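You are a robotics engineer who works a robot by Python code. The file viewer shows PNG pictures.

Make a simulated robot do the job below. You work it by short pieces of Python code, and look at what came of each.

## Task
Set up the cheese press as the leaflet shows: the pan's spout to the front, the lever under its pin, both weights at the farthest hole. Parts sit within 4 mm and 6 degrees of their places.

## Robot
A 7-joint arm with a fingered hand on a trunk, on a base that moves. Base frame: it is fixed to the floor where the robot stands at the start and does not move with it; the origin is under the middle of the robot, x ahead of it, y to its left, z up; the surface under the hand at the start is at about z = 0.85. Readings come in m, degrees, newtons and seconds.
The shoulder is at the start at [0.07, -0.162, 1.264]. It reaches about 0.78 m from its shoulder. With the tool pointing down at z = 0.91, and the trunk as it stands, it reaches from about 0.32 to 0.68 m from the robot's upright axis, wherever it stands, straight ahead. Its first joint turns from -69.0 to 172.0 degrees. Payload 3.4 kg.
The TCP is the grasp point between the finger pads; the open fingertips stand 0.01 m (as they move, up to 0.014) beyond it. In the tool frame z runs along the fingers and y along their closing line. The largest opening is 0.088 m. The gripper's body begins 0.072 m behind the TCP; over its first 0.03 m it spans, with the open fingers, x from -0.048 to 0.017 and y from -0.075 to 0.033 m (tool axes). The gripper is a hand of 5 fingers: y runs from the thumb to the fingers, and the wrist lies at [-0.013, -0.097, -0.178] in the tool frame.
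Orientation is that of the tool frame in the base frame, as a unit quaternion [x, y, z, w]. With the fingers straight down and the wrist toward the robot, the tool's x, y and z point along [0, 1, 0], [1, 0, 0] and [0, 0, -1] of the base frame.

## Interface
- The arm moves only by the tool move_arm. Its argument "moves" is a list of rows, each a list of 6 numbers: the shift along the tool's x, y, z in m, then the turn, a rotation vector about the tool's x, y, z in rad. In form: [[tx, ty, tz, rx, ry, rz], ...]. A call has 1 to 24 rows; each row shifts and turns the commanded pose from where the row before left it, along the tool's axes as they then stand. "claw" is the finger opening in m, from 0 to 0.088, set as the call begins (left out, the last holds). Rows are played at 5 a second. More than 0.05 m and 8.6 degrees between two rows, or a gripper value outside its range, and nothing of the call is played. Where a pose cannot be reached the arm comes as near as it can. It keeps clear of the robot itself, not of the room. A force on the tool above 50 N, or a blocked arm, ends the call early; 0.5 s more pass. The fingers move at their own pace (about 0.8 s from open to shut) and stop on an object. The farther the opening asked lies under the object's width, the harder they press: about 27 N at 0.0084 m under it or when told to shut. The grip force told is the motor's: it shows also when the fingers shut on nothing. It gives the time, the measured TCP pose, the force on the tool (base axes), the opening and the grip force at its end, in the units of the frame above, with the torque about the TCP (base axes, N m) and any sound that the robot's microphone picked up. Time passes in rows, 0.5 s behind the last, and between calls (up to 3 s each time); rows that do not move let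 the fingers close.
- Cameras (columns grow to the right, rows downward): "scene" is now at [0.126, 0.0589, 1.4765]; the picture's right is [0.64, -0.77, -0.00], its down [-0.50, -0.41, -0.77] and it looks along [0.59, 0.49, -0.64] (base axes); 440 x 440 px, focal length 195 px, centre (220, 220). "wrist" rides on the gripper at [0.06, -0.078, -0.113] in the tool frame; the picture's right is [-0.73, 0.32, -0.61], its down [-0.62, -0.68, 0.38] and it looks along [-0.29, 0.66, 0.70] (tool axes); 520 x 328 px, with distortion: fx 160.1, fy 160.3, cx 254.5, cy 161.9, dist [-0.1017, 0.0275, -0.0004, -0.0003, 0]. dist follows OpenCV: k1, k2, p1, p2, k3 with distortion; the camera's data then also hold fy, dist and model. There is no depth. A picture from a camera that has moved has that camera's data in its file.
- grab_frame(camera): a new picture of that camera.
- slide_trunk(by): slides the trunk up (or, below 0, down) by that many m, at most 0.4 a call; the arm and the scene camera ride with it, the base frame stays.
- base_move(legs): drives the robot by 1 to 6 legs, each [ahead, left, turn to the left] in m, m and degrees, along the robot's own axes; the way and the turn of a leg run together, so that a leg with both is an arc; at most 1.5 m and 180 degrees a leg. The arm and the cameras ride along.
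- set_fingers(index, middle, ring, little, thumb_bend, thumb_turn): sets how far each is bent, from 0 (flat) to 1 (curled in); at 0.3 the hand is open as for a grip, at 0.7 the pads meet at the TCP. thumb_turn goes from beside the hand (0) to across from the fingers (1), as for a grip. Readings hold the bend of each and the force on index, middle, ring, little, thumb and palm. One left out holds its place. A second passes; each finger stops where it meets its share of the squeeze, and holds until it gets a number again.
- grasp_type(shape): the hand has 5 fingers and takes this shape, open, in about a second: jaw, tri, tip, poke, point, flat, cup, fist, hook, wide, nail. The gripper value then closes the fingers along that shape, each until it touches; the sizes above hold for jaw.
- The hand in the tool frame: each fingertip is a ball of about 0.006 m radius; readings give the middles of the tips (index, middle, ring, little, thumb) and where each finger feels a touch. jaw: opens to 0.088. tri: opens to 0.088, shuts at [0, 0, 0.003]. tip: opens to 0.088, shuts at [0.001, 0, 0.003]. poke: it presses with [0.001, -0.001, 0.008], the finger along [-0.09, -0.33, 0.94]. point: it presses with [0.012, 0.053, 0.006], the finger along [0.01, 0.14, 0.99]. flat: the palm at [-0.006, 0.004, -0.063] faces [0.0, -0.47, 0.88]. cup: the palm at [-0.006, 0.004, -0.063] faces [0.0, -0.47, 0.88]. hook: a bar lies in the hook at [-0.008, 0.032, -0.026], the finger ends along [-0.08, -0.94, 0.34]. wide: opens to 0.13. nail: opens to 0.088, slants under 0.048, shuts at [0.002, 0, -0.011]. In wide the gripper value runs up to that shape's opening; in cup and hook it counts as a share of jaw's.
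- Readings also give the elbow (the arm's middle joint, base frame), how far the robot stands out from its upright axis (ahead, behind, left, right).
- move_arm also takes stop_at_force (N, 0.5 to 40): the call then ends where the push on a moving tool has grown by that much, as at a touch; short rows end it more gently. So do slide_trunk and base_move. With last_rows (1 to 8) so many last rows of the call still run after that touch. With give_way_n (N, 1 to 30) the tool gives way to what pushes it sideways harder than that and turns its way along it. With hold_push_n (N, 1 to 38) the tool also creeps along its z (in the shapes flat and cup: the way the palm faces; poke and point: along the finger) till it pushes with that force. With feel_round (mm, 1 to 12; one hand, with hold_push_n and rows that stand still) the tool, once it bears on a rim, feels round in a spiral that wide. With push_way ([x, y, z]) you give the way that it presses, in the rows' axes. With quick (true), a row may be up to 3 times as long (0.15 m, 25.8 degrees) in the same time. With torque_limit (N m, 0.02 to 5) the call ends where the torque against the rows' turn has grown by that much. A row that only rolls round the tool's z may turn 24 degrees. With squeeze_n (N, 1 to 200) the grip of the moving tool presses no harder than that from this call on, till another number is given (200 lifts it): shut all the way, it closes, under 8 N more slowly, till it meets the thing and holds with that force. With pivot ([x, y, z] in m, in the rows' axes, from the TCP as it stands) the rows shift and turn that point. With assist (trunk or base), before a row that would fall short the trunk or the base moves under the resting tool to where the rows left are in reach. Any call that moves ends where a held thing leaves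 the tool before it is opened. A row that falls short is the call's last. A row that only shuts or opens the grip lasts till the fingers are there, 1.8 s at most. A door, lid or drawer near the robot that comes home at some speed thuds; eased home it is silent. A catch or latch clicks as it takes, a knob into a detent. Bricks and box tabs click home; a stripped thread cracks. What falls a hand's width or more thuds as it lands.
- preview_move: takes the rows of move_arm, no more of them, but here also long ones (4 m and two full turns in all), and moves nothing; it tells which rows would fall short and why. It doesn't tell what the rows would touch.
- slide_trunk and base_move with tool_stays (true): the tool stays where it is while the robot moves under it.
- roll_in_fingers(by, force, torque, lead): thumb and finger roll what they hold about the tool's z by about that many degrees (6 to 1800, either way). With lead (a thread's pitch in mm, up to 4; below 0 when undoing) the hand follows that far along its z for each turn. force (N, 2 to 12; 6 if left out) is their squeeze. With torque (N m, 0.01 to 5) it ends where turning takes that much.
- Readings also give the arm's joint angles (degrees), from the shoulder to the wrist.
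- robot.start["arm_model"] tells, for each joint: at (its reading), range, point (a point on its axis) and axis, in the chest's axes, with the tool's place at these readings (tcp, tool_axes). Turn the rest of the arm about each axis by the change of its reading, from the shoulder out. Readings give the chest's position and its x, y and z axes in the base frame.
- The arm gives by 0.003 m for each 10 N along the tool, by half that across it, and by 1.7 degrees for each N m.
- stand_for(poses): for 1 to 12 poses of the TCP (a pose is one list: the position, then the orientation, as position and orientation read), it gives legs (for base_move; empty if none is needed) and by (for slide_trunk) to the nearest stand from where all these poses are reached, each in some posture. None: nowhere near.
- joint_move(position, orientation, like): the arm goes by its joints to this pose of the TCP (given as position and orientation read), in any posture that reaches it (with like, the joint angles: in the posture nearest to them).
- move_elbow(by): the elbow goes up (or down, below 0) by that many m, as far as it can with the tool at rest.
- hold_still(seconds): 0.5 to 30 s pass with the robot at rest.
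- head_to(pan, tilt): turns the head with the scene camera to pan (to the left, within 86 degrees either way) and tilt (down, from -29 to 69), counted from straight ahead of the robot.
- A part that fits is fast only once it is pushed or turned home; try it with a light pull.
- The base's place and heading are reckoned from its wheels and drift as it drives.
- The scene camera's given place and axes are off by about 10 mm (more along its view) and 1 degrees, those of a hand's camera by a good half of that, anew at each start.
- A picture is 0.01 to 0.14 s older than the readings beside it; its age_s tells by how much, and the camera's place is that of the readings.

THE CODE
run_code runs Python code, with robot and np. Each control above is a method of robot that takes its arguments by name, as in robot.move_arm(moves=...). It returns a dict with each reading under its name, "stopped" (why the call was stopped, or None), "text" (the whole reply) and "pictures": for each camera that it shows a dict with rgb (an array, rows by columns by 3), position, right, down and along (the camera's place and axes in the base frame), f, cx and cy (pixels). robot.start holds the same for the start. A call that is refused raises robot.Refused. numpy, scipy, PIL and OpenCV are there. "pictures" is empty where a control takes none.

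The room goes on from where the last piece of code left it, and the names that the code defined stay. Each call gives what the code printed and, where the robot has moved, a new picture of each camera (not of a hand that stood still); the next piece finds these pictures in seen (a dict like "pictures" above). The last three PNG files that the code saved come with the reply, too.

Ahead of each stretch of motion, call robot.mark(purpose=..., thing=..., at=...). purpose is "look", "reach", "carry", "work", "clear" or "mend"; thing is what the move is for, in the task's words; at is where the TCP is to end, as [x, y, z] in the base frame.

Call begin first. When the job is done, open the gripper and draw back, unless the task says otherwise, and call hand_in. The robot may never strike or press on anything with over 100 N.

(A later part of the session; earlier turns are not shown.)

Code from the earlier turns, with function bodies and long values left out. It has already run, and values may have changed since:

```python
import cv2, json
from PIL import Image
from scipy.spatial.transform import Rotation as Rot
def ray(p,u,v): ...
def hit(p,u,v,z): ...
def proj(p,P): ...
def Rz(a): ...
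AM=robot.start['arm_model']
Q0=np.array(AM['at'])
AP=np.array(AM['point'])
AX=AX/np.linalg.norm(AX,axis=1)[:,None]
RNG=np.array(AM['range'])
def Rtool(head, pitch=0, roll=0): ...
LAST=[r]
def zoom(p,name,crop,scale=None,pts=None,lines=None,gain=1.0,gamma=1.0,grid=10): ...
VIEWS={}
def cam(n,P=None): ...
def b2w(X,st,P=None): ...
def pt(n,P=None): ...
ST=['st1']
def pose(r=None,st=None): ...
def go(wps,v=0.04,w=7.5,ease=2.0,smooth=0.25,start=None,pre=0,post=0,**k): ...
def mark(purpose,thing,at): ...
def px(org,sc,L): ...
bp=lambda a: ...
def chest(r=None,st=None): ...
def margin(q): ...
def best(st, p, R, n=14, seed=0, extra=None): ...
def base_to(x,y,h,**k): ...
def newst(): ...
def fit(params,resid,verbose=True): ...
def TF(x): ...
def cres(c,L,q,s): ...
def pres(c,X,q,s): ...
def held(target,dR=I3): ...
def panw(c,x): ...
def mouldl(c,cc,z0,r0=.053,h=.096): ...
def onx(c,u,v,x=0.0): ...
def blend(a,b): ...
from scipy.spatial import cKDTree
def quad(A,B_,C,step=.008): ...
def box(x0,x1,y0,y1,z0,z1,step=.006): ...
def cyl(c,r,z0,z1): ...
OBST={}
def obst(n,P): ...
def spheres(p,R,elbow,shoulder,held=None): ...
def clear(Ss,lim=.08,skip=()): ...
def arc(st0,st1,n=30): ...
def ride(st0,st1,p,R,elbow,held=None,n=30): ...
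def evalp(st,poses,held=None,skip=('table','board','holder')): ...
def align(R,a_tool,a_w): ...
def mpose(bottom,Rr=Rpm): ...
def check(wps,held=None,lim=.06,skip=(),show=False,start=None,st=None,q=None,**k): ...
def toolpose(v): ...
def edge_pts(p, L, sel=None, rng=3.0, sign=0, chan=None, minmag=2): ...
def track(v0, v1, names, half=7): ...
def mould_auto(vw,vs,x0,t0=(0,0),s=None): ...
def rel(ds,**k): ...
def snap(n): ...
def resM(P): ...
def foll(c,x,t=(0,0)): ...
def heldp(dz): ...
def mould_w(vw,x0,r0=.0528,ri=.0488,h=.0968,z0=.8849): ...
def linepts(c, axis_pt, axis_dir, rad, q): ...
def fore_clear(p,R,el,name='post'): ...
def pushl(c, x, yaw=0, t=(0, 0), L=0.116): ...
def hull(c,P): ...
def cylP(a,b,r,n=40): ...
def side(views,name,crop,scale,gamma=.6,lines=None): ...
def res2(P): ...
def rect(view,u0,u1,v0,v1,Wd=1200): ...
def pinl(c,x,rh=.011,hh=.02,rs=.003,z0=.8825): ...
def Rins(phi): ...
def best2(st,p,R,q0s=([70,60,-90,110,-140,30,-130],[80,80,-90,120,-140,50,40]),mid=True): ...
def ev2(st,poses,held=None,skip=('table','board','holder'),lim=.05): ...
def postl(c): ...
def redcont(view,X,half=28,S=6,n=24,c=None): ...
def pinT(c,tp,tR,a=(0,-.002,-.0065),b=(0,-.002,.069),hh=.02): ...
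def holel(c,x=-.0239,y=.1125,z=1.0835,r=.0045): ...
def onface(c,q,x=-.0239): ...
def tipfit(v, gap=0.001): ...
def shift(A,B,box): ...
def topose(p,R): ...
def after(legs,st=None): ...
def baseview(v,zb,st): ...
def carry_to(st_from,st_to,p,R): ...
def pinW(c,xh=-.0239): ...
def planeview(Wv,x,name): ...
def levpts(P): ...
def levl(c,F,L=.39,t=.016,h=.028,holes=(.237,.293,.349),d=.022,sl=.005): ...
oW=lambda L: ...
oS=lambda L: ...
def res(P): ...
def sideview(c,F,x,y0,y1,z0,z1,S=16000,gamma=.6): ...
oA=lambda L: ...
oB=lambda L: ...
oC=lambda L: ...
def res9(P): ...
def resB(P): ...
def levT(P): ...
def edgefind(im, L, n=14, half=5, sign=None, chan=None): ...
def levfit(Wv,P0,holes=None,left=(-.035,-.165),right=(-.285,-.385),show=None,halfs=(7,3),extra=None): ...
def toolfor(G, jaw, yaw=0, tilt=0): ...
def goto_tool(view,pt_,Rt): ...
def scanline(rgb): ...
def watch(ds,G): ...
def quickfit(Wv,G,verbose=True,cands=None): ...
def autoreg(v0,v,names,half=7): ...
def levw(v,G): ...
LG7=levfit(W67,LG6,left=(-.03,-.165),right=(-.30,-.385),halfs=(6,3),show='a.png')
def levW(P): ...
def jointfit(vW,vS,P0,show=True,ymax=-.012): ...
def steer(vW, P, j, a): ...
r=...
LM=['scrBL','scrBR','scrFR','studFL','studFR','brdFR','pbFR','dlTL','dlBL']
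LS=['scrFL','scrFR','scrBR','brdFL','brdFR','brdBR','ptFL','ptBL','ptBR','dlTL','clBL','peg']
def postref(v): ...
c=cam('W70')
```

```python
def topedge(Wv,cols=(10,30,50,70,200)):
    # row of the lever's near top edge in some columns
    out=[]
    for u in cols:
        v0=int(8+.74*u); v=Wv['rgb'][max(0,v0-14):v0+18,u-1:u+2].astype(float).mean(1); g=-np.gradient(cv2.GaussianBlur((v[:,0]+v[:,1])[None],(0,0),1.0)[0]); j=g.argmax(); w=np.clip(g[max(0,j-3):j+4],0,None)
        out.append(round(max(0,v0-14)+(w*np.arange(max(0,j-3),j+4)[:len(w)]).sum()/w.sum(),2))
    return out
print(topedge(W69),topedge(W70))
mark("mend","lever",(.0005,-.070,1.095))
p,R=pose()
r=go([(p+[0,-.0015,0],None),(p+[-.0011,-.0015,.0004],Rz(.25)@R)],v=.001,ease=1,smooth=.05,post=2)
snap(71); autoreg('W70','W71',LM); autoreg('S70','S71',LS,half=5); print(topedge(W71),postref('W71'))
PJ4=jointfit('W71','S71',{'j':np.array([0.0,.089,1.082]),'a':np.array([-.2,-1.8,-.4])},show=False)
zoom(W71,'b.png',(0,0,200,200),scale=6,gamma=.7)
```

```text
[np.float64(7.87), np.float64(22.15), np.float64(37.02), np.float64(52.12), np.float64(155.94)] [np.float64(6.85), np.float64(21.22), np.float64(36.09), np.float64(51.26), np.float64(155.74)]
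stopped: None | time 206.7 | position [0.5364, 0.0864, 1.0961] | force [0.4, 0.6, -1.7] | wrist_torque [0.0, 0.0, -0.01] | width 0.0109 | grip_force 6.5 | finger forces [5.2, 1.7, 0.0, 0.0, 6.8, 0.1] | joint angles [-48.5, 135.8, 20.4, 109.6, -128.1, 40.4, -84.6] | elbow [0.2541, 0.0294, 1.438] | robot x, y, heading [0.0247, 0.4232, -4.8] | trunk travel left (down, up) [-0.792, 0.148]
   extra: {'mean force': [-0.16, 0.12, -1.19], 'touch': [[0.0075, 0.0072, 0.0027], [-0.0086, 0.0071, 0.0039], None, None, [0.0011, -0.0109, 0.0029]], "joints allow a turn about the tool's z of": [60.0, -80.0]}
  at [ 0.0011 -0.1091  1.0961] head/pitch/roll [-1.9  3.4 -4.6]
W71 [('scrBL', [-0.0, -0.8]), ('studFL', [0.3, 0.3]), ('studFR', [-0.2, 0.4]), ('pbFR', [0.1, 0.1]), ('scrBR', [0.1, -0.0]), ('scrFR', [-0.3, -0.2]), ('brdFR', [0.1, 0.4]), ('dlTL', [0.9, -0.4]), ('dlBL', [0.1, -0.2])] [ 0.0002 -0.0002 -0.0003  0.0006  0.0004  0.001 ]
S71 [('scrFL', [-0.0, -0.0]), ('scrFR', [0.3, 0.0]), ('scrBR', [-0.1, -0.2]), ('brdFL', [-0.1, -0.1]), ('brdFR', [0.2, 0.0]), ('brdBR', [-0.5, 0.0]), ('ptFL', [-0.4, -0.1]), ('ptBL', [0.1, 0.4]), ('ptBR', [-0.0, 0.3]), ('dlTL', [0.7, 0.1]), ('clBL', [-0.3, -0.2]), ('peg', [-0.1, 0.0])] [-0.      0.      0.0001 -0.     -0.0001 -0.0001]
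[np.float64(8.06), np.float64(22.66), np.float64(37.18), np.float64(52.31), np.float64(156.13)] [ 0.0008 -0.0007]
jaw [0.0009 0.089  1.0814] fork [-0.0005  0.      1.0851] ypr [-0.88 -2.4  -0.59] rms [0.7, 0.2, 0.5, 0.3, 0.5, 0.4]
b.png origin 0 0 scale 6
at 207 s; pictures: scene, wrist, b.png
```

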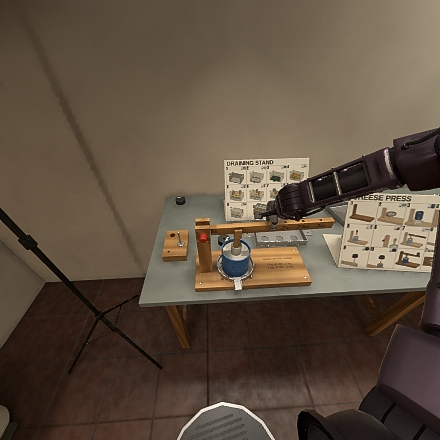

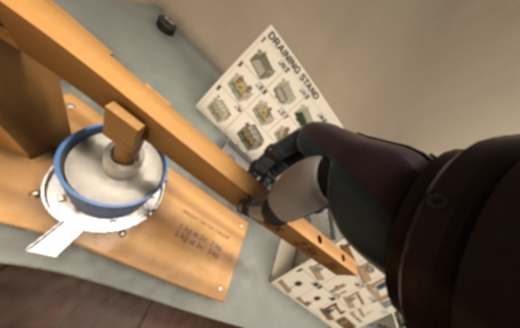

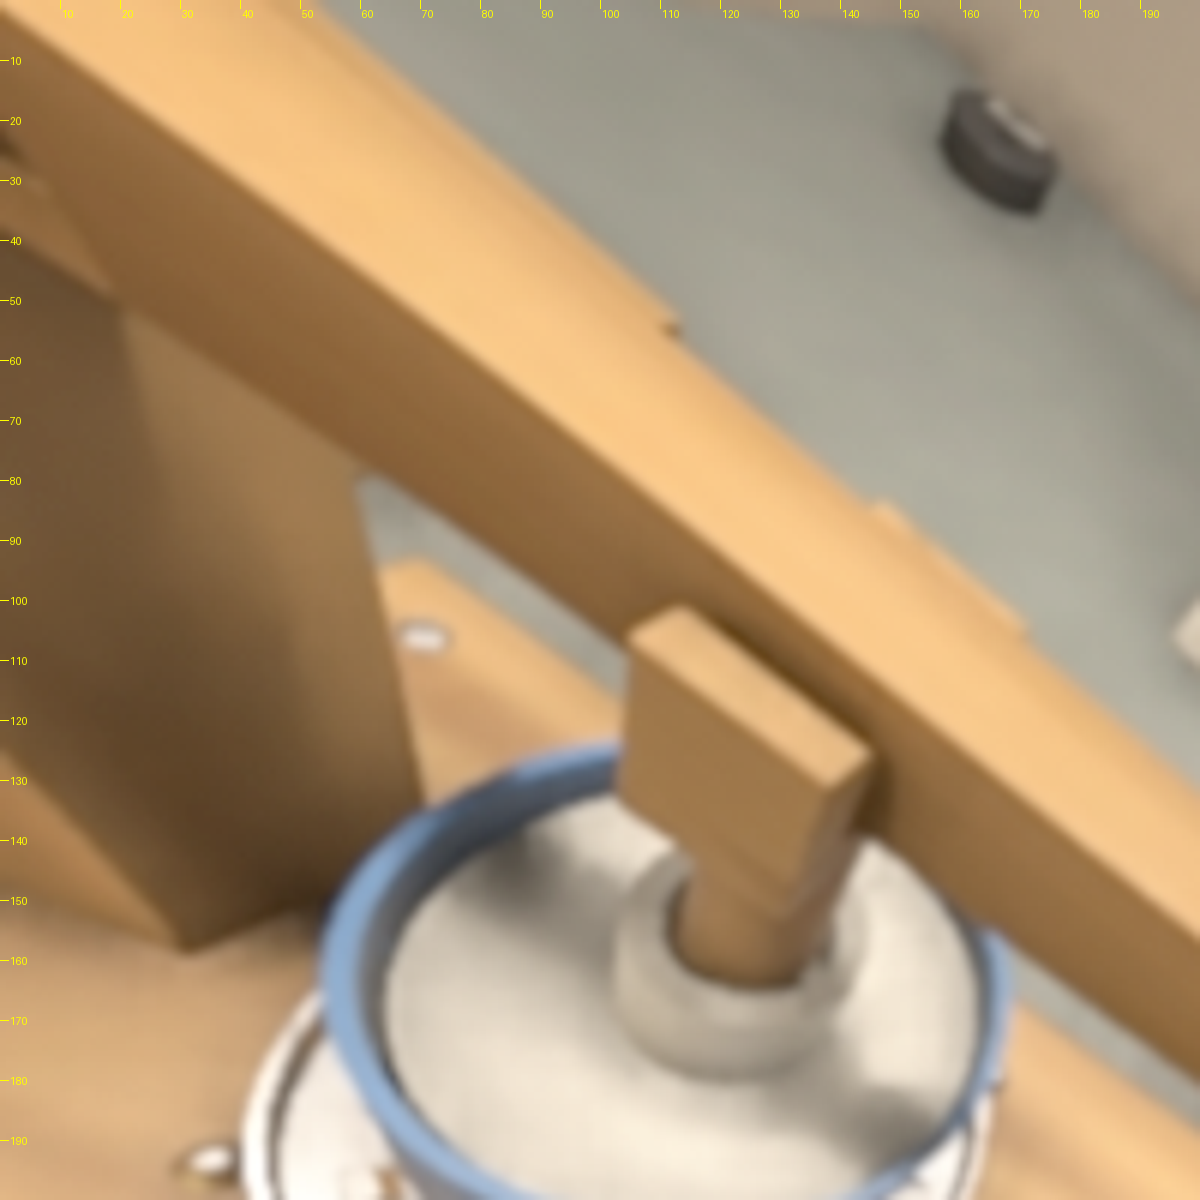

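```python
def ecc(A,B,q,d0=(0,0),half=9):
    a=cv2.cvtColor(A['rgb'],cv2.COLOR_RGB2GRAY).astype(np.float32); b=cv2.cvtColor(B['rgb'],cv2.COLOR_RGB2GRAY).astype(np.float32)
    x0,y0=int(round(q[0]))-half,int(round(q[1]))-half; M=np.array([[1,0,x0+d0[0]],[0,1,y0+d0[1]]],np.float32)
    cc,M=cv2.findTransformECC(a[y0:y0+2*half,x0:x0+2*half],b,M,cv2.MOTION_TRANSLATION,(3,100,1e-6),None,1); return M[:,2]-[x0,y0],cc
def diffcam(v0,v1,X):
    # camera of v1 from that of v0 and tracked static points X
    c0,c1=cam(v0),cam(v1); q0=proj(c0,X); d0=proj(c1,X)-q0; keep=[];Q=[]
    for i in range(len(X)):
        try: d,cc=ecc(c0,c1,q0[i],d0[i])
        except Exception: continue
        if cc>.97: keep.append(i); Q.append(q0[i]+d)
    X=X[keep]; Q=np.array(Q); R0=np.c_[c0['right'],c0['down'],c0['along']]
    def mk(P):
        c=dict(c1); R=Rot.from_rotvec(P['r']).as_matrix()@R0; c.update(position=c0['position']+P['t'],right=R[:,0],down=R[:,1],along=R[:,2]); return c
    P=fit({'t':(c1['position']-c0['position'],.005),'r':([0,0,0],.05)},lambda P:[pres(mk(P),X,Q,.08)],verbose=False)
    print(len(X),'pts; camera moved',(P['t']*1000).round(2),'turned',np.degrees(P['r']).round(2),'rms px',np.sqrt(np.mean((proj(mk(P),X)-Q)**2)).round(2)); return P
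XS=np.array([pt(n) for n in ['scrBL','scrBR','scrFR','studFL','studFR','brdFR','pbFR','dlTL','dlBL','w2','clBL']]+[(-.0,-.165,.879),(-.095,.012,.89),(-.095,-.012,.89),(.37,-.12,.99),(.35,-.2,.95)])
def jawshift(v0,v1,G0=None):
    P=diffcam(v0,v1,XS); c0=cam(v0); jaw=np.array([0,.09,1.083]); d=P['t']+np.cross(P['r'],jaw-c0['position'])
    e=np.array(topedge(VIEWS[v1][0]))-topedge(VIEWS[v0][0]); print('jaw carried by the hand (mm)',(d*1000).round(2),'edge moved in the picture (px)',e.round(2))
jawshift('W69','W70'); jawshift('W70','W71'); jawshift('W69','W71')
c=cam('W71'); print('px per mm in x',(proj(c,(-.008,.065,1.097))-proj(c,(-.009,.065,1.097))),'in z',(proj(c,(-.009,.065,1.098))-proj(c,(-.009,.065,1.097))),proj(c,(-.009,.065,1.097)))
```

```text
15 pts; camera moved [-0.12  6.22 -0.05] turned [ 0.    0.06 -0.  ] rms px 0.11
jaw carried by the hand (mm) [-0.24  6.23 -0.13] edge moved in the picture (px) [-1.02 -0.93 -0.93 -0.86 -0.2 ]
16 pts; camera moved [-0.9  -1.42  1.66] turned [ 0.06 -0.03  0.02] rms px 0.08
jaw carried by the hand (mm) [-0.88 -1.27  1.83] edge moved in the picture (px) [1.21 1.44 1.09 1.05 0.39]
15 pts; camera moved [-1.19  4.95  1.41] turned [ 0.03 -0.    0.02] rms px 0.09
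jaw carried by the hand (mm) [-1.25  5.05  1.49] edge moved in the picture (px) [0.19 0.51 0.16 0.19 0.19]
px per mm in x [[4.7079 1.1547]] in z [[-2.1001 -3.1117]] [[-12.8311  -7.3631]]
at 207 s; pictures: none, as the robot has not moved
```

```python
def forkl(c,x,yaw=0,t=(0,0),hx=.0193,hy=.0117,gi=.012):
    F=TF([*x,yaw,*t]); o=[]
    for a,b in((-hx,-gi),(gi,hx)): o.append(np.array([(a,-hy,0),(b,-hy,0),(b,hy,0),(a,hy,0),(a,-hy,0)]))
    o.append(np.array([(-hx,-hy,0),(-hx,-hy,-.0365),(-hx,hy,-.0365),(-hx,hy,0)]))
    return [proj(c,F(l)) for l in o]
ims=[]
for v in ('W55','W56','W62','W45','W54','W49'):
    c=cam(v); q=proj(c,(0,0,1.075))[0].astype(int); y0=min(max(0,q[1]-30),328-60)
    zoom(c,'t.png',(q[0]-33,y0,q[0]+33,y0+60),scale=7,gamma=.7,lines=forkl(c,(.001,.0006,1.0876))+(postl(c)[:2])); ims.append(np.array(Image.open('t.png')))
Image.fromarray(np.vstack([np.hstack(ims[:3]),np.hstack(ims[3:])])).save('a.png')
```

```text
t.png origin 102 115 scale 7
t.png origin 196 100 scale 7
t.png origin 51 131 scale 7
t.png origin 291 268 scale 7
t.png origin 109 95 scale 7
t.png origin 103 128 scale 7
at 207 s; pictures: t.png, a.png
```

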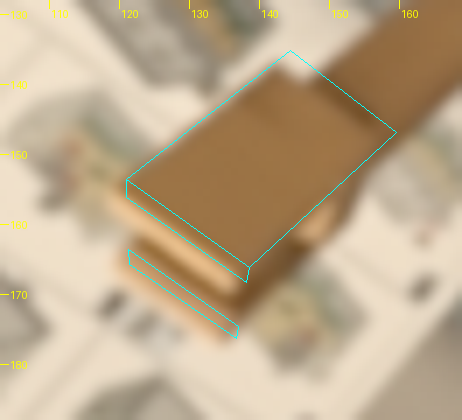

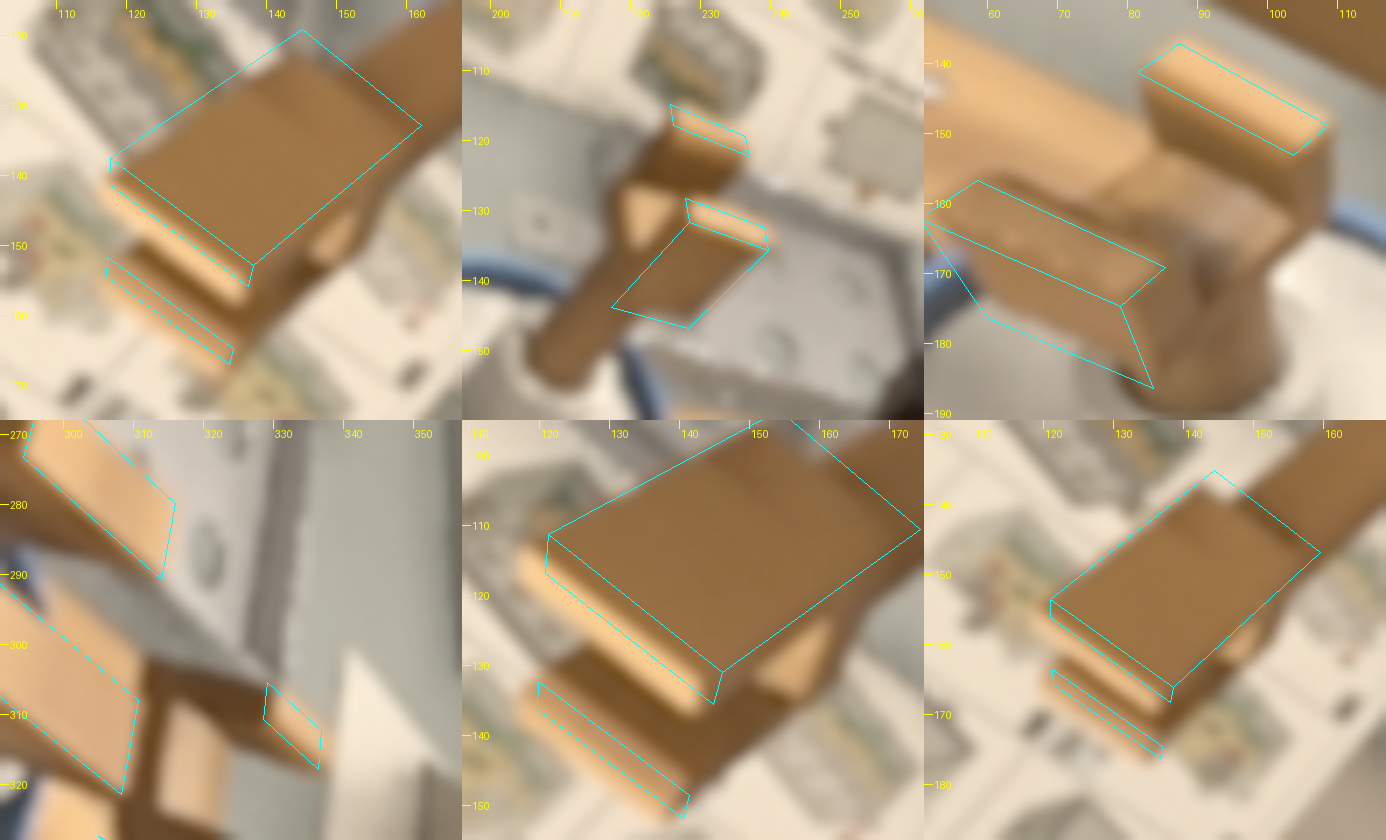

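```python
p,R=pose(); piv=np.array([0.0005,0,1.078]); dR=Rot.from_euler('zx',[.85,.9],degrees=True).as_matrix()
r=go([(piv+dR@(p-piv),dR@R)],w=.4,v=.001,ease=1,smooth=.05,post=2)
snap(72); autoreg('W71','W72',LM); autoreg('S71','S72',LS,half=5); jawshift('W71','W72'); print(postref('W72'))
PJ5=jointfit('W72','S72',{'j':np.array([0.0,.089,1.083]),'a':np.array([0,-1.5,-.4])},show=False)
```

```text
stopped: None | time 208.2 | position [0.539, 0.085, 1.095] | force [0.3, 0.2, -1.9] | wrist_torque [0.03, -0.03, 0.01] | width 0.0109 | grip_force 7.1 | finger forces [5.2, 1.7, 0.0, 0.0, 6.9, 0.0] | joint angles [-48.8, 135.4, 20.2, 108.8, -128.2, 38.6, -85.7] | elbow [0.2502, 0.0313, 1.432] | robot x, y, heading [0.0247, 0.4231, -4.8] | trunk travel left (down, up) [-0.792, 0.148]
   extra: {'mean force': [0.14, 0.07, -1.26], 'touch': [[0.0068, 0.0064, 0.0032], [-0.0081, 0.0068, 0.0031], None, None, [0.0003, -0.0108, 0.0031]], "joints allow a turn about the tool's z of": [60.0, -80.0]}
  at [ 0.004  -0.1097  1.095 ] head/pitch/roll [-0.7  3.4 -4.1]
W72 [('scrBL', [0.0, -1.0]), ('studFL', [0.3, 0.2]), ('studFR', [-0.3, 0.6]), ('pbFR', [-0.0, 0.0]), ('scrBR', [0.1, 0.1]), ('scrFR', [-0.6, 0.1]), ('brdFR', [-0.2, 1.2]), ('dlTL', [1.2, -0.2]), ('dlBL', [0.5, -0.4])] [-0.      0.0002 -0.0011 -0.0009 -0.0004  0.0019]
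S72 [('scrFL', [-0.0, -0.0]), ('scrFR', [0.3, 0.0]), ('scrBR', [-0.1, -0.2]), ('brdFL', [-0.1, -0.1]), ('brdFR', [0.2, 0.0]), ('brdBR', [-0.5, 0.0]), ('ptFL', [-0.4, -0.1]), ('ptBL', [0.1, 0.4]), ('ptBR', [0.0, 0.2]), ('dlTL', [0.7, 0.1]), ('clBL', [-0.3, -0.2]), ('peg', [-0.1, 0.0])] [-0.      0.      0.      0.     -0.     -0.0001]
15 pts; camera moved [ 0.95 -2.49 -1.17] turned [0.58 0.14 0.92] rms px 0.11
jaw carried by the hand (mm) [-1.41 -0.03 -0.05] edge moved in the picture (px) [-2.38 -2.47 -2.09 -1.95 -0.47]
[ 0.0009 -0.0005]
jaw [0.0004 0.089  1.0819] fork [0.0003 0.     1.0842] ypr [-0.07 -1.46 -0.3 ] rms [0.7, 0.5, 0.3, 0.5, 0.6, 0.5]
at 208 s; pictures: scene, wrist
```

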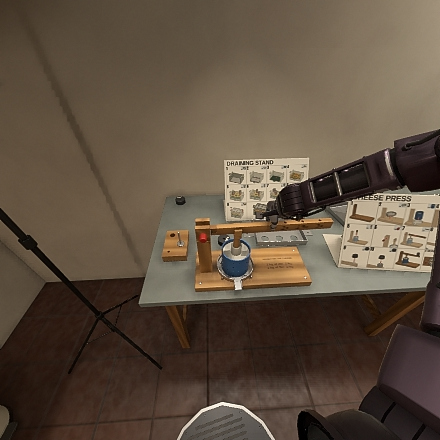

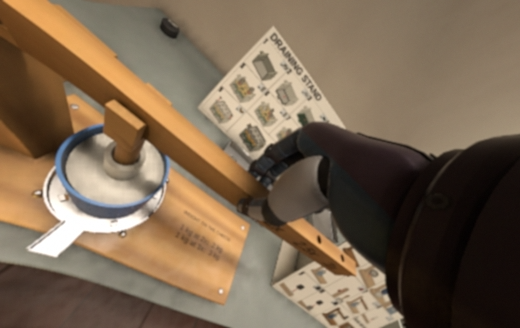

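```python
mark("work","lever",(.003,-.070,1.095))
r=rel([(-.0003,.001,0),(0,.0015,0),(0,.0015,0),(0,.002,0)]+[(0,.003,0)]*13,stop_at_force=2.5); print(r['touch'])
snap(73)
zoom(S73,'c.png',(190,210,290,260),scale=13,gamma=.8)
zoom(W73,'b.png',(0,0,200,200),scale=6,gamma=.7,lines=postl(cam('W73')))
```

```text
stopped: stopped in row 17: the force on the tool changed by as much as was asked; the commanded pose now lies on the row's line, as far along as the tool got | time 212.3 | position [0.5478, 0.125, 1.0935] | force [-0.3, -1.2, -1.5] | wrist_torque [0.0, 0.0, 0.0] | width 0.0109 | grip_force 7.4 | finger forces [5.2, 1.6, 0.0, 0.1, 6.9, 0.0] | joint angles [-53.3, 138.7, 27.5, 109.1, -126.9, 44.2, -83.4] | elbow [0.2735, 0.0447, 1.4273] | robot x, y, heading [0.0247, 0.4231, -4.8] | trunk travel left (down, up) [-0.792, 0.148]
   extra: {'touch': [[0.0068, 0.0066, 0.0029], [-0.007, 0.0072, 0.0029], None, None, [0.0006, -0.0114, 0.0036]], "joints allow a turn about the tool's z of": [50.0, -30.0], 'stopped in row 17': "the force on the tool changed by as much as was asked; the commanded pose now lies on the row's line, as far along as the tool got"}
  at [ 0.0013 -0.0688  1.0935] head/pitch/roll [-0.7  3.4 -4.1]
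[[0.0068, 0.0066, 0.0029], [-0.007, 0.0072, 0.0029], None, None, [0.0006, -0.0114, 0.0036]]
c.png origin 190 210 scale 13
b.png origin 0 0 scale 6
at 212 s; pictures: scene, wrist, c.png, b.png
```

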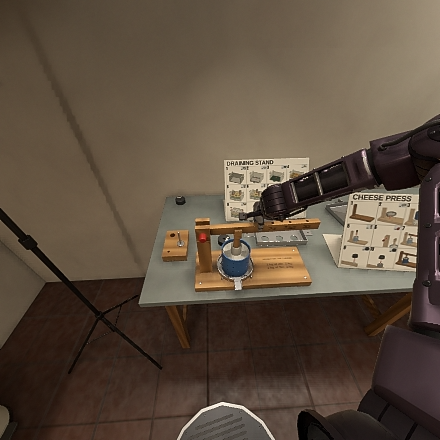

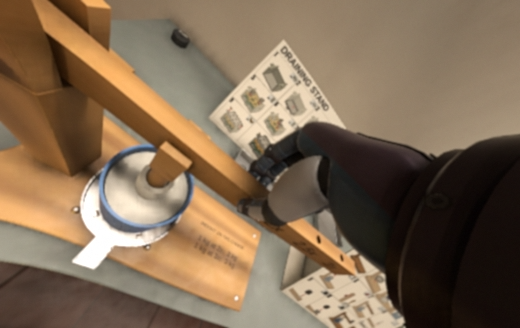

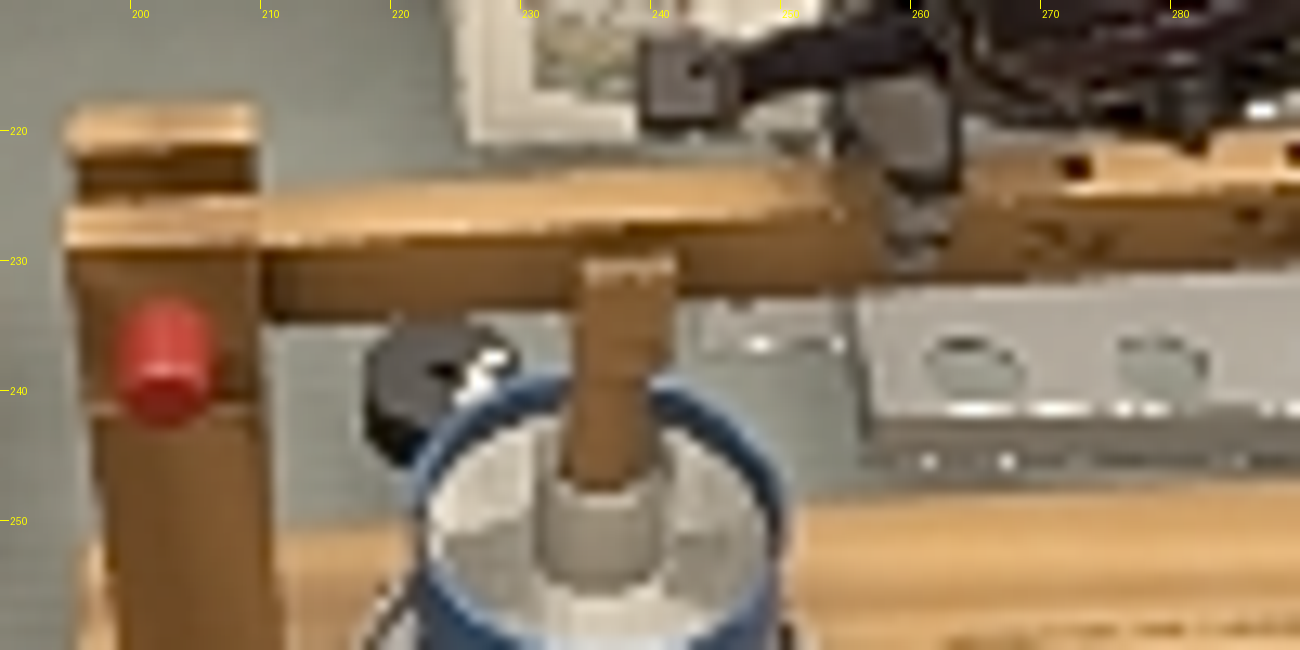

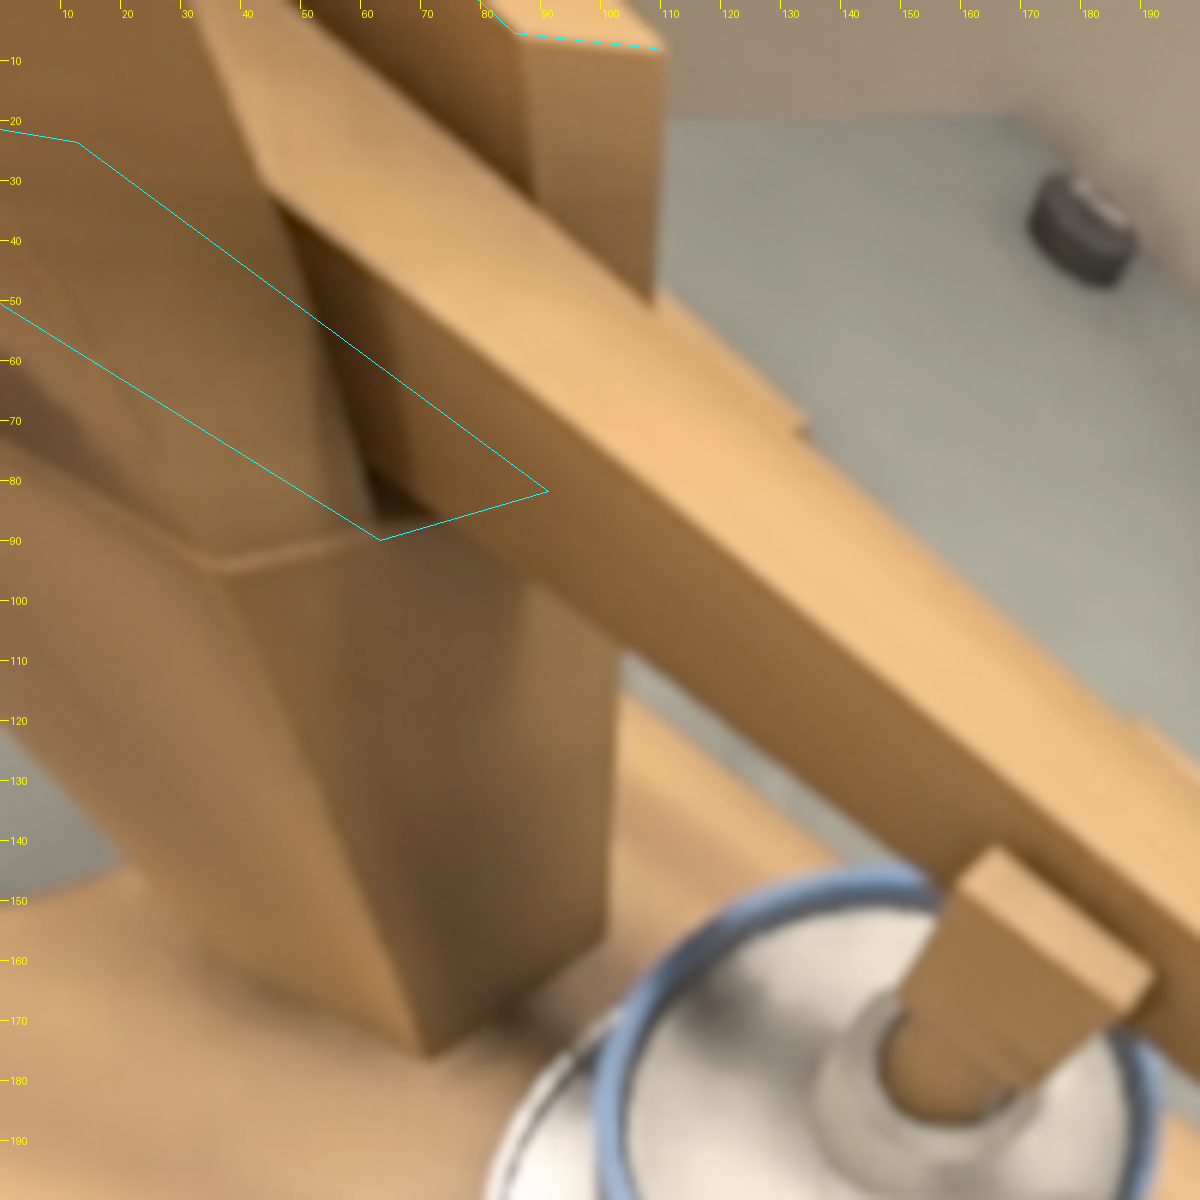

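```python
obst('lever',box(-.009,.009,-.266,.129,1.069,1.102))
obst('pusher',np.vstack([box(-.02,.02,-.012,.012,1.053,1.09),cyl((0,0),.011,1.0,1.053)]))
def rod(a,t):
    K=np.array([[0,-a[2],a[1]],[a[2],0,-a[0]],[-a[1],a[0],0]]); return np.eye(3)+np.sin(t)*K+(1-np.cos(t))*K@K
AXn=[np.array(a)/np.linalg.norm(a) for a in AX]; APn=np.array(AP); Q0n=np.array(Q0,float)
SH0,WR0,EL0=APn[1],APn[5],APn[3]; RT0=np.array(AM['tool_axes']).T; WRT=RT0.T@(WR0-np.array(AM['tcp']))
def sub1(a,u,v):
    u=u-a*(a@u); v=v-a*(a@v); return np.arctan2(a@np.cross(u,v),u@v)
def dec3(a1,a2,a3,R):
    v=R@a3; c=a1@a2; al=(c*(a2@a3)-a1@v)/(c*c-1); be=(c*(a1@v)-a2@a3)/(c*c-1); n=np.cross(a1,a2); g2=(1-al*al-be*be-2*al*be*c)/(n@n)
    if g2<0: return []
    out=[]
    for g in(np.sqrt(g2),-np.sqrt(g2)):
        z=al*a1+be*a2+g*n; t2=sub1(a2,a3,z); t1=sub1(a1,z,v); R3=(rod(a1,t1)@rod(a2,t2)).T@R; u=np.cross(a3,a2); out.append(np.degrees([t1,t2,sub1(a3,u,R3@u)]))
    return out
T4=np.arange(2,144.01,.25); W4=np.array([EL0+rod(AXn[3],np.radians(t-Q0n[3]))@(WR0-EL0)-SH0 for t in T4]); D4=np.linalg.norm(W4,axis=1); i0=D4.argmax(); print('reach',D4.max(),T4[i0],D4.min(),WRT)
wrap=lambda q:(q+180)%360-180
def aik(st,p,R,sw):
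    # sw: swivel of the elbow, 0 = straight out to the right of the shoulder-wrist line, 90 = up
    Rc=Rz(st[2]); o=np.array([st[0],st[1],st[3]]); Rl=Rc.T@R; w=Rc.T@(np.array(p)-o)+Rl@WRT-SH0; d=np.linalg.norm(w)
    if d>D4.max() or d<D4.min(): return []
    q4=np.interp(-d,-D4[i0:],T4[i0:]); R4=rod(AXn[3],np.radians(q4-Q0n[3])); w0=EL0+R4@(WR0-EL0)-SH0; w0/=np.linalg.norm(w0); e0=EL0-SH0; n0=e0-w0*(w0@e0); n0/=np.linalg.norm(n0)
    w=w/d; rt=np.cross(w,[0,0,1.]); rt/=np.linalg.norm(rt); up=np.cross(rt,w); n=np.cos(np.radians(sw))*rt+np.sin(np.radians(sw))*up
    Rs=np.c_[w,n,np.cross(w,n)]@np.c_[w0,n0,np.cross(w0,n0)].T; Rw=(Rs@R4).T@Rl@RT0.T; el=Rc@(SH0+Rs@e0)+o; out=[]
    for a in dec3(*AXn[:3],Rs):
        for b in dec3(*AXn[4:],Rw):
            q=np.r_[wrap(a+Q0n[:3]),q4,wrap(b+Q0n[4:])]; out.append((np.minimum(q-RNG[:,0],RNG[:,1]-q).min(),q,el,Rc@SH0+o))
    return sorted(out,key=lambda a:-a[0])
def swivel(r=None):
    r=LAST[0] if r is None else r; st=chest(); p,R=pose(); sh=Rz(st[2])@SH0+[st[0],st[1],st[3]]; w=p+R@WRT-sh; w/=np.linalg.norm(w); rt=np.cross(w,[0,0,1.]); rt/=np.linalg.norm(rt); e=b2w(r['elbow'],ST[0])-sh
    return np.degrees(np.arctan2(e@np.cross(rt,w),e@rt))
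p,R=pose(); print(swivel(),aik(chest(),p,R,swivel())[0][1].round(1),LAST[0]['joint angles'])
ALL=lambda skip:cKDTree(np.vstack([t.data for n,t in OBST.items() if n not in skip]))
def scan(st,p,tree,heads,pitches=(0,),zs=(1.2,1.3,1.4,1.45),sws=(0,20,40,60,80),top=3,pos6=True):
    out=[]
    for z in zs:
        for h in heads:
            for pi in pitches:
                R=Rtool(h,pi)
                for sw in sws:
                    s=[a for a in aik((*st[:3],z),p,R,sw) if a[1][5]>8 or not pos6]
                    if not s or s[0][0]<5: continue
                    m,q,el,sh=s[0]; S=spheres(np.array(p),R,el,sh)[4:]; cl=(tree.query(S[:,:3])[0]-S[:,3]).min()
                    out.append((min(m/20,cl/.045),z,h,pi,sw,round(m),round(cl,3),q.round().astype(int).tolist()))
    out.sort(key=lambda a:-a[0]); return out[:top]
TR=ALL(('table','peg','holder','board','wall')); 
for st in [(-.335,.20,62),(-.30,.10,60),(-.26,-.05,55),(-.36,.25,45)]:
    print(st)
    for nm,p in(('peg',(.1248,.2235,.925)),('w1',(.154,.032,.867)),('w2',(.481,.262,.867)),('put',(0,-.225,1.18))):
        for a in scan(st,p,TR,range(-100,101,20),top=2): print('   ',nm,a[1:])
```

```text
reach 0.5728128779636342 11.5 0.2349033288597042 [-0.0127 -0.0969 -0.1778]
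43.899411911606315 [-53.5 138.7  27.4 108.9  52.8 -43.7  96.7] [-53.3, 138.7, 27.5, 109.1, -126.9, 44.2, -83.4]
(-0.335, 0.2, 62)
    peg (1.2, 100, 0, 20, 24, np.float64(0.037), [80, 121, -107, 120, -64, 40, 120])
    peg (1.2, 100, 0, 40, 24, np.float64(0.037), [49, 119, -92, 120, -38, 26, 99])
    w1 (1.2, 100, 0, 80, 29, np.float64(0.053), [36, 114, -118, 88, 19, 51, 27])
    w1 (1.4, 100, 0, 60, 24, np.float64(0.053), [-36, 61, -26, 41, -6, 57, 35])
    w2 (1.2, 0, 0, 60, 10, np.float64(0.021), [74, 59, -137, 20, -48, 29, -156])
    w2 (1.2, 0, 0, 40, 18, np.float64(0.016), [69, 61, -113, 20, -71, 33, -153])
(-0.3, 0.1, 60)
    peg (1.3, 100, 0, 0, 22, np.float64(0.037), [-38, 63, 12, 117, -104, 43, 150])
    peg (1.4, 100, 0, 0, 36, np.float64(0.037), [-23, 56, -9, 100, -103, 35, 136])
    w1 (1.2, 100, 0, 60, 31, np.float64(0.053), [42, 116, -106, 110, -1, 28, 49])
    w1 (1.2, 100, 0, 80, 33, np.float64(0.053), [6, 114, -87, 110, 38, 33, 16])
    w2 (1.2, 0, 0, 40, 22, np.float64(0.002), [80, 54, -125, 35, -92, 36, -121])
    w2 (1.2, 20, 0, 40, 14, np.float64(0.002), [79, 57, -123, 34, -71, 27, -158])
    put (1.45, -100, 0, 80, 5, np.float64(0.12), [39, 142, -131, 138, -139, 50, -2])
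(-0.26, -0.05, 55)
    peg (1.3, 100, 0, 20, 20, np.float64(0.037), [76, 58, -114, 109, -130, 24, -152])
    peg (1.4, 100, 0, 20, 19, np.float64(0.037), [58, 50, -106, 91, -138, 15, -153])
    w1 (1.3, 100, 0, 20, 27, np.float64(0.053), [-26, 73, -18, 110, -100, 23, 145])
    w1 (1.4, 100, 0, 0, 48, np.float64(0.053), [-18, 50, -18, 89, -96, 32, 118])
    put (1.45, 100, 0, 80, 5, np.float64(0.12), [39, 142, -131, 134, 1, 30, 16])
(-0.36, 0.25, 45)
    peg (1.2, 100, 0, 40, 32, np.float64(0.037), [5, 108, -45, 112, -31, 31, 93])
    peg (1.2, 100, 0, 60, 28, np.float64(0.037), [-19, 119, -35, 112, 10, 27, 57])
    w1 (1.2, 100, 0, 80, 24, np.float64(0.053), [-21, 107, -59, 78, 19, 57, 31])
    w1 (1.4, -100, 0, 60, 25, np.float64(0.051), [49, 64, -120, 67, -102, 56, -14])
    put (1.45, -100, 0, 80, 18, np.float64(0.12), [29, 129, -113, 108, -114, 35, -32])
    put (1.45, -80, 0, 80, 15, np.float64(0.12), [33, 132, -119, 111, -143, 29, -27])
at 212 s; pictures: none, as the robot has not moved
```

```python
def baseok(x,y):
    d=min(np.hypot(x+.02,y-.266)-.04,np.hypot(x+.124,y-.438)-.012,np.hypot(x+.03,y+.99)-.04)-.261; return d if x<=-.25 else -1
def scan(st,p,tree,heads,pitches=(0,),zs=(1.2,1.3,1.4),sws=(0,20,40,60,80),top=3,cref=.045):
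    out=[]
    for z in zs:
        for h in heads:
            for pi in pitches:
                R=Rtool(h,pi)
                for sw in sws:
                    s=[a for a in aik((*st[:3],z),p,R,sw) if a[1][5]>10 and a[1][4]<-20 and a[1][6]<30 and a[1][1]>0]
                    if not s or s[0][0]<4: continue
                    m,q,el,sh=s[0]; S=spheres(np.array(p),R,el,sh)[6:]; cl=(tree.query(S[:,:3])[0]-S[:,3]).min()
                    out.append((round(min(m/20,cl/cref)+.05*min(m/20,2)+.05*min(cl/cref,2),2),z,h,pi,sw,round(m),round(float(cl),3),q.round().astype(int).tolist()))
    out.sort(key=lambda a:-a[0]); return out[:top]
import time; t0=time.time()
print('w2')
for st in [(-.335,.20,65),(-.345,.24,65),(-.36,.28,65),(-.32,.15,65),(-.335,.20,50)]:
    print(st,round(baseok(*st[:2]),3),scan(st,(.481,.262,.867),TR,(-15,0,15),pitches=(0,8,16),zs=(1.2,1.25,1.3),sws=(20,45,70),top=2))
print('w1')
for st in [(-.335,.20,65),(-.27,-.05,55),(-.27,-.2,55),(-.30,-.35,70),(-.36,-.35,50),(-.27,-.45,80),(-.3,-.2,20)]:
    print(st,round(baseok(*st[:2]),3),scan(st,(.154,.032,.867),TR,range(-100,101,20),pitches=(-8,0),zs=(1.3,1.37,1.44),top=2))
print(time.time()-t0)
```

```text
w2
(-0.335, 0.2, 65) 0.021 [(np.float64(1.05), 1.25, -15, 16, 45, 30, 0.042, [58, 62, -110, 32, -130, 32, -78]), (np.float64(0.91), 1.25, 0, 8, 45, 23, 0.037, [56, 63, -106, 25, -91, 19, -129])]
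(-0.345, 0.24, 65) 0.024 [(np.float64(1.41), 1.25, -15, 16, 45, 26, 0.061, [52, 64, -103, 28, -127, 27, -84]), (np.float64(1.17), 1.25, 0, 16, 45, 28, 0.047, [47, 69, -97, 32, -136, 14, -87])]
(-0.36, 0.28, 65) 0.011 [(np.float64(1.54), 1.2, -15, 16, 45, 34, 0.063, [61, 74, -110, 36, -124, 27, -89]), (np.float64(1.14), 1.2, 0, 16, 45, 35, 0.045, [53, 77, -102, 37, -120, 12, -105])]
(-0.32, 0.15, 65) 0.021 [(np.float64(0.74), 1.25, 0, 8, 45, 31, 0.029, [64, 62, -115, 33, -109, 23, -106]), (np.float64(0.73), 1.25, -15, 16, 45, 31, 0.028, [64, 58, -116, 35, -130, 38, -74])]
(-0.335, 0.2, 50) 0.021 [(np.float64(0.37), 1.25, 0, 16, 45, 22, 0.014, [66, 44, -120, 24, -123, 18, -95]), (np.float64(0.18), 1.25, 0, 16, 20, 22, 0.005, [59, 46, -91, 24, -138, 22, -105])]
w1
(-0.335, 0.2, 65) 0.021 [(np.float64(1.65), 1.44, -100, 0, 80, 38, 0.067, [20, 67, -105, 65, -94, 43, -7]), (np.float64(1.51), 1.3, -100, -8, 80, 43, 0.061, [-12, 98, -69, 101, -103, 37, 2])]
(-0.27, -0.05, 55) 0.102 [(np.float64(1.26), 1.44, -100, -8, 40, 23, 0.061, [56, 40, -124, 71, -94, 58, 15]), (np.float64(1.16), 1.44, -80, -8, 40, 21, 0.048, [56, 40, -126, 77, -108, 60, 10])]
(-0.27, -0.2, 55) 0.228 [(np.float64(0.87), 1.44, -80, -8, 40, 16, 0.048, [58, 12, -131, 37, -80, 64, -12]), (np.float64(0.77), 1.37, -100, -8, 40, 13, 0.061, [71, 22, -132, 58, -71, 68, 8])]
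(-0.3, -0.35, 70) 0.376 [(np.float64(0.52), 1.37, 20, -8, 20, 25, 0.02, [59, 40, -105, 67, -139, 52, -71]), (np.float64(0.52), 1.44, 20, -8, 20, 27, 0.02, [49, 28, -102, 41, -137, 40, -78])]
(-0.36, -0.35, 50) 0.403 [(np.float64(0.28), 1.3, 40, -8, 20, 35, 0.008, [72, 20, -112, 51, -117, 39, -116]), (np.float64(0.27), 1.3, 20, -8, 40, 14, 0.01, [78, 12, -133, 47, -105, 41, -91])]
(-0.27, -0.45, 80) 0.29 [(np.float64(0.53), 1.37, 20, -8, 20, 32, 0.02, [59, 33, -103, 46, -127, 49, -79]), (np.float64(0.51), 1.3, 20, -8, 20, 22, 0.02, [69, 42, -106, 65, -127, 59, -75])]
(-0.3, -0.2, 20) 0.243 [(np.float64(0.52), 1.3, 20, -8, 20, 25, 0.02, [76, 3, -122, 75, -133, 55, -80]), (np.float64(0.5), 1.3, 20, -8, 0, 17, 0.02, [65, 8, -104, 75, -142, 64, -92])]
2.961836814880371
at 212 s; pictures: none, as the robot has not moved
```

```python
def pr(L):
    for a in L: print('      ',float(a[0]),a[1:])
for st in [(-.345,.24,65),(-.345,.24,50),(-.345,.24,35),(-.345,.24,20),(-.42,.25,20),(-.34,.15,20)]:
    print(st,round(baseok(*st[:2]),3))
    print('   peg'); pr(scan(st,(.1248,.2235,.925),TR,range(-120,21,20),zs=(1.3,1.4),top=2))
    print('   w1'); pr(scan(st,(.154,.032,.867),TR,range(-120,-50,15),zs=(1.3,1.35,1.4),top=2))
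    print('   put'); pr(scan(st,(0,-.225,1.19),TR,range(-120,1,15),zs=(1.3,1.35,1.4),top=2))
print('w2')
for st in [(-.345,.24,65),(-.345,.24,58),(-.34,.21,65)]:
    print(st,round(baseok(*st[:2]),3)); pr(scan(st,(.481,.262,.867),TR,(-10,-5,0,5),pitches=(4,8,10),zs=(1.15,1.18,1.21,1.24),sws=(30,45,60,75),top=4))
```

```text
(-0.345, 0.24, 65) 0.024
   peg
       0.75 (1.3, -120, 0, 60, 12, 0.117, [-54, 110, -8, 105, -72, 60, 15])
       0.69 (1.3, -60, 0, 60, 11, 0.093, [-55, 109, -10, 125, -124, 69, 8])
   w1
       1.85 (1.3, -120, 0, 80, 34, 0.075, [-19, 95, -63, 86, -76, 47, -11])
       1.85 (1.35, -120, 0, 80, 35, 0.075, [22, 84, -104, 75, -75, 46, -12])
   put
(-0.345, 0.24, 50) 0.024
   peg
       0.57 (1.4, -120, 0, 40, 9, 0.117, [68, 56, -124, 82, -84, 72, 15])
       0.52 (1.4, -100, 0, 40, 8, 0.11, [69, 56, -127, 89, -98, 73, 10])
   w1
       1.36 (1.4, -105, 0, 60, 25, 0.063, [39, 69, -110, 70, -101, 56, -10])
       1.26 (1.4, -120, 0, 60, 23, 0.073, [39, 67, -109, 62, -86, 58, -11])
   put
       0.58 (1.4, -120, 0, 80, 9, 0.145, [26, 138, -113, 106, -84, 42, -45])
       0.43 (1.4, -105, 0, 80, 6, 0.145, [27, 141, -116, 111, -101, 35, -44])
(-0.345, 0.24, 35) 0.024
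   peg
       0.49 (1.4, -100, 0, 40, 7, 0.11, [75, 34, -134, 80, -91, 74, 6])
       0.48 (1.4, -120, 0, 40, 7, 0.117, [74, 35, -132, 72, -78, 74, 11])
   w1
       0.74 (1.4, -120, 0, 60, 13, 0.067, [61, 49, -134, 58, -79, 60, -12])
       0.74 (1.4, -90, 0, 40, 13, 0.033, [47, 58, -107, 74, -121, 68, -16])
   put
       0.84 (1.4, -120, 0, 60, 14, 0.145, [28, 133, -88, 112, -94, 62, -37])
       0.79 (1.4, -120, 0, 80, 13, 0.145, [6, 134, -85, 112, -84, 44, -37])
(-0.345, 0.24, 20) 0.024
   peg
       0.47 (1.4, -80, 0, 40, 7, 0.1, [77, 14, -139, 77, -100, 74, -6])
       0.46 (1.4, -60, 0, 40, 7, 0.085, [78, 16, -140, 86, -115, 73, -11])
   w1
       0.66 (1.4, -105, 0, 40, 12, 0.035, [61, 35, -124, 56, -102, 69, -18])
       0.66 (1.4, -90, 0, 40, 14, 0.027, [61, 38, -125, 65, -114, 67, -19])
   put
       1.06 (1.4, -75, 0, 40, 18, 0.145, [42, 129, -80, 126, -125, 60, -62])
       1.04 (1.4, -105, 0, 60, 18, 0.145, [7, 129, -60, 119, -103, 59, -37])
(-0.42, 0.25, 20) 0.078
   peg
       0.67 (1.4, -60, 0, 40, 11, 0.076, [76, 18, -136, 68, -113, 69, -29])
       0.6 (1.4, -40, 0, 40, 10, 0.058, [77, 23, -137, 78, -129, 64, -34])
   w1
       -0.01 (1.3, -105, 0, 40, 5, -0.001, [75, 38, -128, 55, -94, 76, -30])
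       -0.03 (1.3, -90, 0, 40, 9, -0.002, [78, 41, -130, 66, -105, 72, -32])
   put
       1.43 (1.4, -60, 0, 40, 25, 0.146, [34, 122, -71, 113, -122, 50, -78])
       1.43 (1.4, -45, 0, 20, 25, 0.146, [67, 122, -87, 112, -123, 53, -106])
(-0.34, 0.15, 20) 0.039
   peg
       0.43 (1.3, -20, 0, 40, 8, 0.031, [94, 13, -139, 107, -128, 73, -28])
       0.42 (1.4, -60, 0, 40, 6, 0.077, [77, 1, -141, 71, -103, 73, -15])
   w1
       0.66 (1.4, -90, 0, 40, 12, 0.035, [65, 25, -132, 62, -104, 69, -14])
       0.61 (1.4, -75, 0, 40, 13, 0.025, [66, 27, -133, 70, -117, 68, -16])
   put
       0.86 (1.4, -120, 0, 60, 14, 0.145, [-6, 131, -41, 128, -89, 67, -15])
       0.65 (1.4, -105, 0, 60, 10, 0.145, [-3, 132, -45, 134, -101, 64, -19])
w2
(-0.345, 0.24, 65) 0.024
       1.3 (1.24, 0, 10, 60, 24, 0.055, [59, 66, -123, 26, -72, 12, -136])
       1.29 (1.24, -5, 10, 45, 24, 0.053, [53, 67, -103, 26, -99, 19, -120])
       1.26 (1.24, -5, 10, 60, 23, 0.059, [60, 65, -124, 26, -84, 15, -120])
       1.24 (1.24, -10, 10, 45, 22, 0.057, [54, 65, -105, 24, -102, 23, -113])
(-0.345, 0.24, 58) 0.024
       0.99 (1.24, 0, 10, 45, 18, 0.04, [60, 57, -111, 20, -83, 17, -139])
       0.98 (1.24, 0, 10, 60, 18, 0.044, [64, 56, -129, 20, -65, 14, -142])
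       0.97 (1.24, -5, 10, 30, 18, 0.041, [57, 57, -94, 20, -105, 23, -127])
       0.97 (1.24, -5, 10, 45, 18, 0.044, [61, 56, -112, 20, -91, 20, -126])
(-0.34, 0.21, 65) 0.024
       1.07 (1.24, -10, 8, 60, 19, 0.047, [63, 60, -127, 21, -80, 23, -118])
       1.07 (1.24, -5, 8, 60, 19, 0.045, [63, 62, -128, 24, -78, 19, -123])
       1.05 (1.24, -10, 8, 45, 19, 0.043, [58, 61, -108, 21, -95, 26, -117])
       1.03 (1.24, 0, 8, 60, 20, 0.042, [63, 63, -127, 25, -70, 15, -136])
at 212 s; pictures: none, as the robot has not moved
```

```python
for st in [(-.55,.30,15),(-.52,.32,10),(-.50,.36,10),(-.55,.35,20),(-.50,.38,0),(-.55,.28,25),(-.52,.36,20)]:
    print(st,round(baseok(*st[:2]),3))
    print('   peg'); pr(scan(st,(.1248,.2235,.925),TR,range(-60,21,10),zs=(1.30,),sws=(10,25,40,55,70),top=2))
    print('   put'); pr(scan(st,(0,-.225,1.16),TR,range(-70,1,10),zs=(1.30,),sws=(10,25,40,55,70),top=2))
```

```text
(-0.55, 0.3, 15) 0.175
   peg
       1.03 (1.3, -40, 0, 25, 19, 0.043, [79, 24, -117, 53, -121, 62, -75])
       0.88 (1.3, -50, 0, 40, 15, 0.064, [83, 17, -132, 46, -105, 61, -69])
   put
       1.8 (1.3, -40, 0, 25, 32, 0.116, [-3, 107, -16, 73, -94, 49, -135])
       1.8 (1.3, -40, 0, 40, 32, 0.116, [-10, 115, -22, 73, -82, 39, -135])
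(-0.52, 0.32, 10) 0.14
   peg
       0.92 (1.3, -40, 0, 25, 17, 0.038, [81, 24, -118, 63, -125, 64, -70])
       0.82 (1.3, -60, 0, 40, 14, 0.069, [83, 12, -133, 49, -103, 67, -60])
   put
       1.84 (1.3, -40, 0, 25, 33, 0.116, [-8, 107, -10, 75, -93, 48, -136])
       1.75 (1.3, -40, 0, 40, 31, 0.116, [-14, 116, -17, 75, -81, 38, -137])
(-0.5, 0.36, 10) 0.111
   peg
       0.89 (1.3, -40, 0, 25, 16, 0.038, [82, 32, -119, 73, -129, 65, -67])
       0.78 (1.3, -60, 0, 40, 13, 0.071, [87, 21, -134, 63, -108, 66, -53])
   put
       1.83 (1.3, -50, 0, 40, 33, 0.116, [-13, 114, -19, 69, -83, 41, -132])
       1.8 (1.3, -60, 0, 40, 32, 0.116, [-17, 115, -15, 69, -88, 47, -118])
(-0.55, 0.35, 20) 0.162
   peg
       1.1 (1.3, -40, 0, 25, 20, 0.046, [79, 39, -115, 63, -126, 61, -73])
       0.93 (1.3, -60, 0, 40, 16, 0.077, [83, 29, -131, 51, -105, 64, -62])
   put
       1.85 (1.3, -50, 0, 40, 33, 0.116, [-4, 111, -31, 58, -77, 43, -139])
       1.81 (1.3, -60, 0, 40, 33, 0.116, [-10, 111, -25, 58, -84, 48, -125])
(-0.5, 0.38, 0) 0.107
   peg
       1.09 (1.3, -40, 0, 25, 20, 0.045, [81, 19, -119, 63, -126, 61, -73])
       0.86 (1.3, -30, 0, 25, 25, 0.034, [81, 22, -119, 67, -129, 56, -79])
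   put
       1.26 (1.3, -50, 0, 10, 22, 0.116, [117, 72, -122, 59, -103, 59, -138])
       1.25 (1.3, -50, 0, 40, 22, 0.116, [-44, 120, 13, 59, -78, 43, -137])
(-0.55, 0.28, 25) 0.181
   peg
       0.87 (1.3, -40, 0, 25, 16, 0.036, [79, 37, -116, 64, -124, 65, -68])
       0.85 (1.3, -50, 0, 40, 15, 0.059, [85, 30, -132, 57, -108, 63, -60])
   put
       1.82 (1.3, -40, 0, 25, 33, 0.116, [36, 112, -56, 78, -95, 48, -133])
       1.69 (1.3, -60, 0, 40, 30, 0.116, [11, 116, -45, 78, -94, 51, -106])
(-0.52, 0.36, 20) 0.131
   peg
       0.92 (1.3, -40, 0, 25, 17, 0.04, [80, 45, -116, 75, -130, 64, -67])
       0.8 (1.3, -60, 0, 40, 14, 0.073, [87, 34, -133, 66, -110, 66, -53])
   put
       1.91 (1.3, -60, 0, 40, 35, 0.116, [5, 112, -40, 65, -85, 46, -124])
       1.88 (1.3, -50, 0, 40, 34, 0.116, [10, 112, -45, 64, -78, 41, -138])
at 212 s; pictures: none, as the robot has not moved
```

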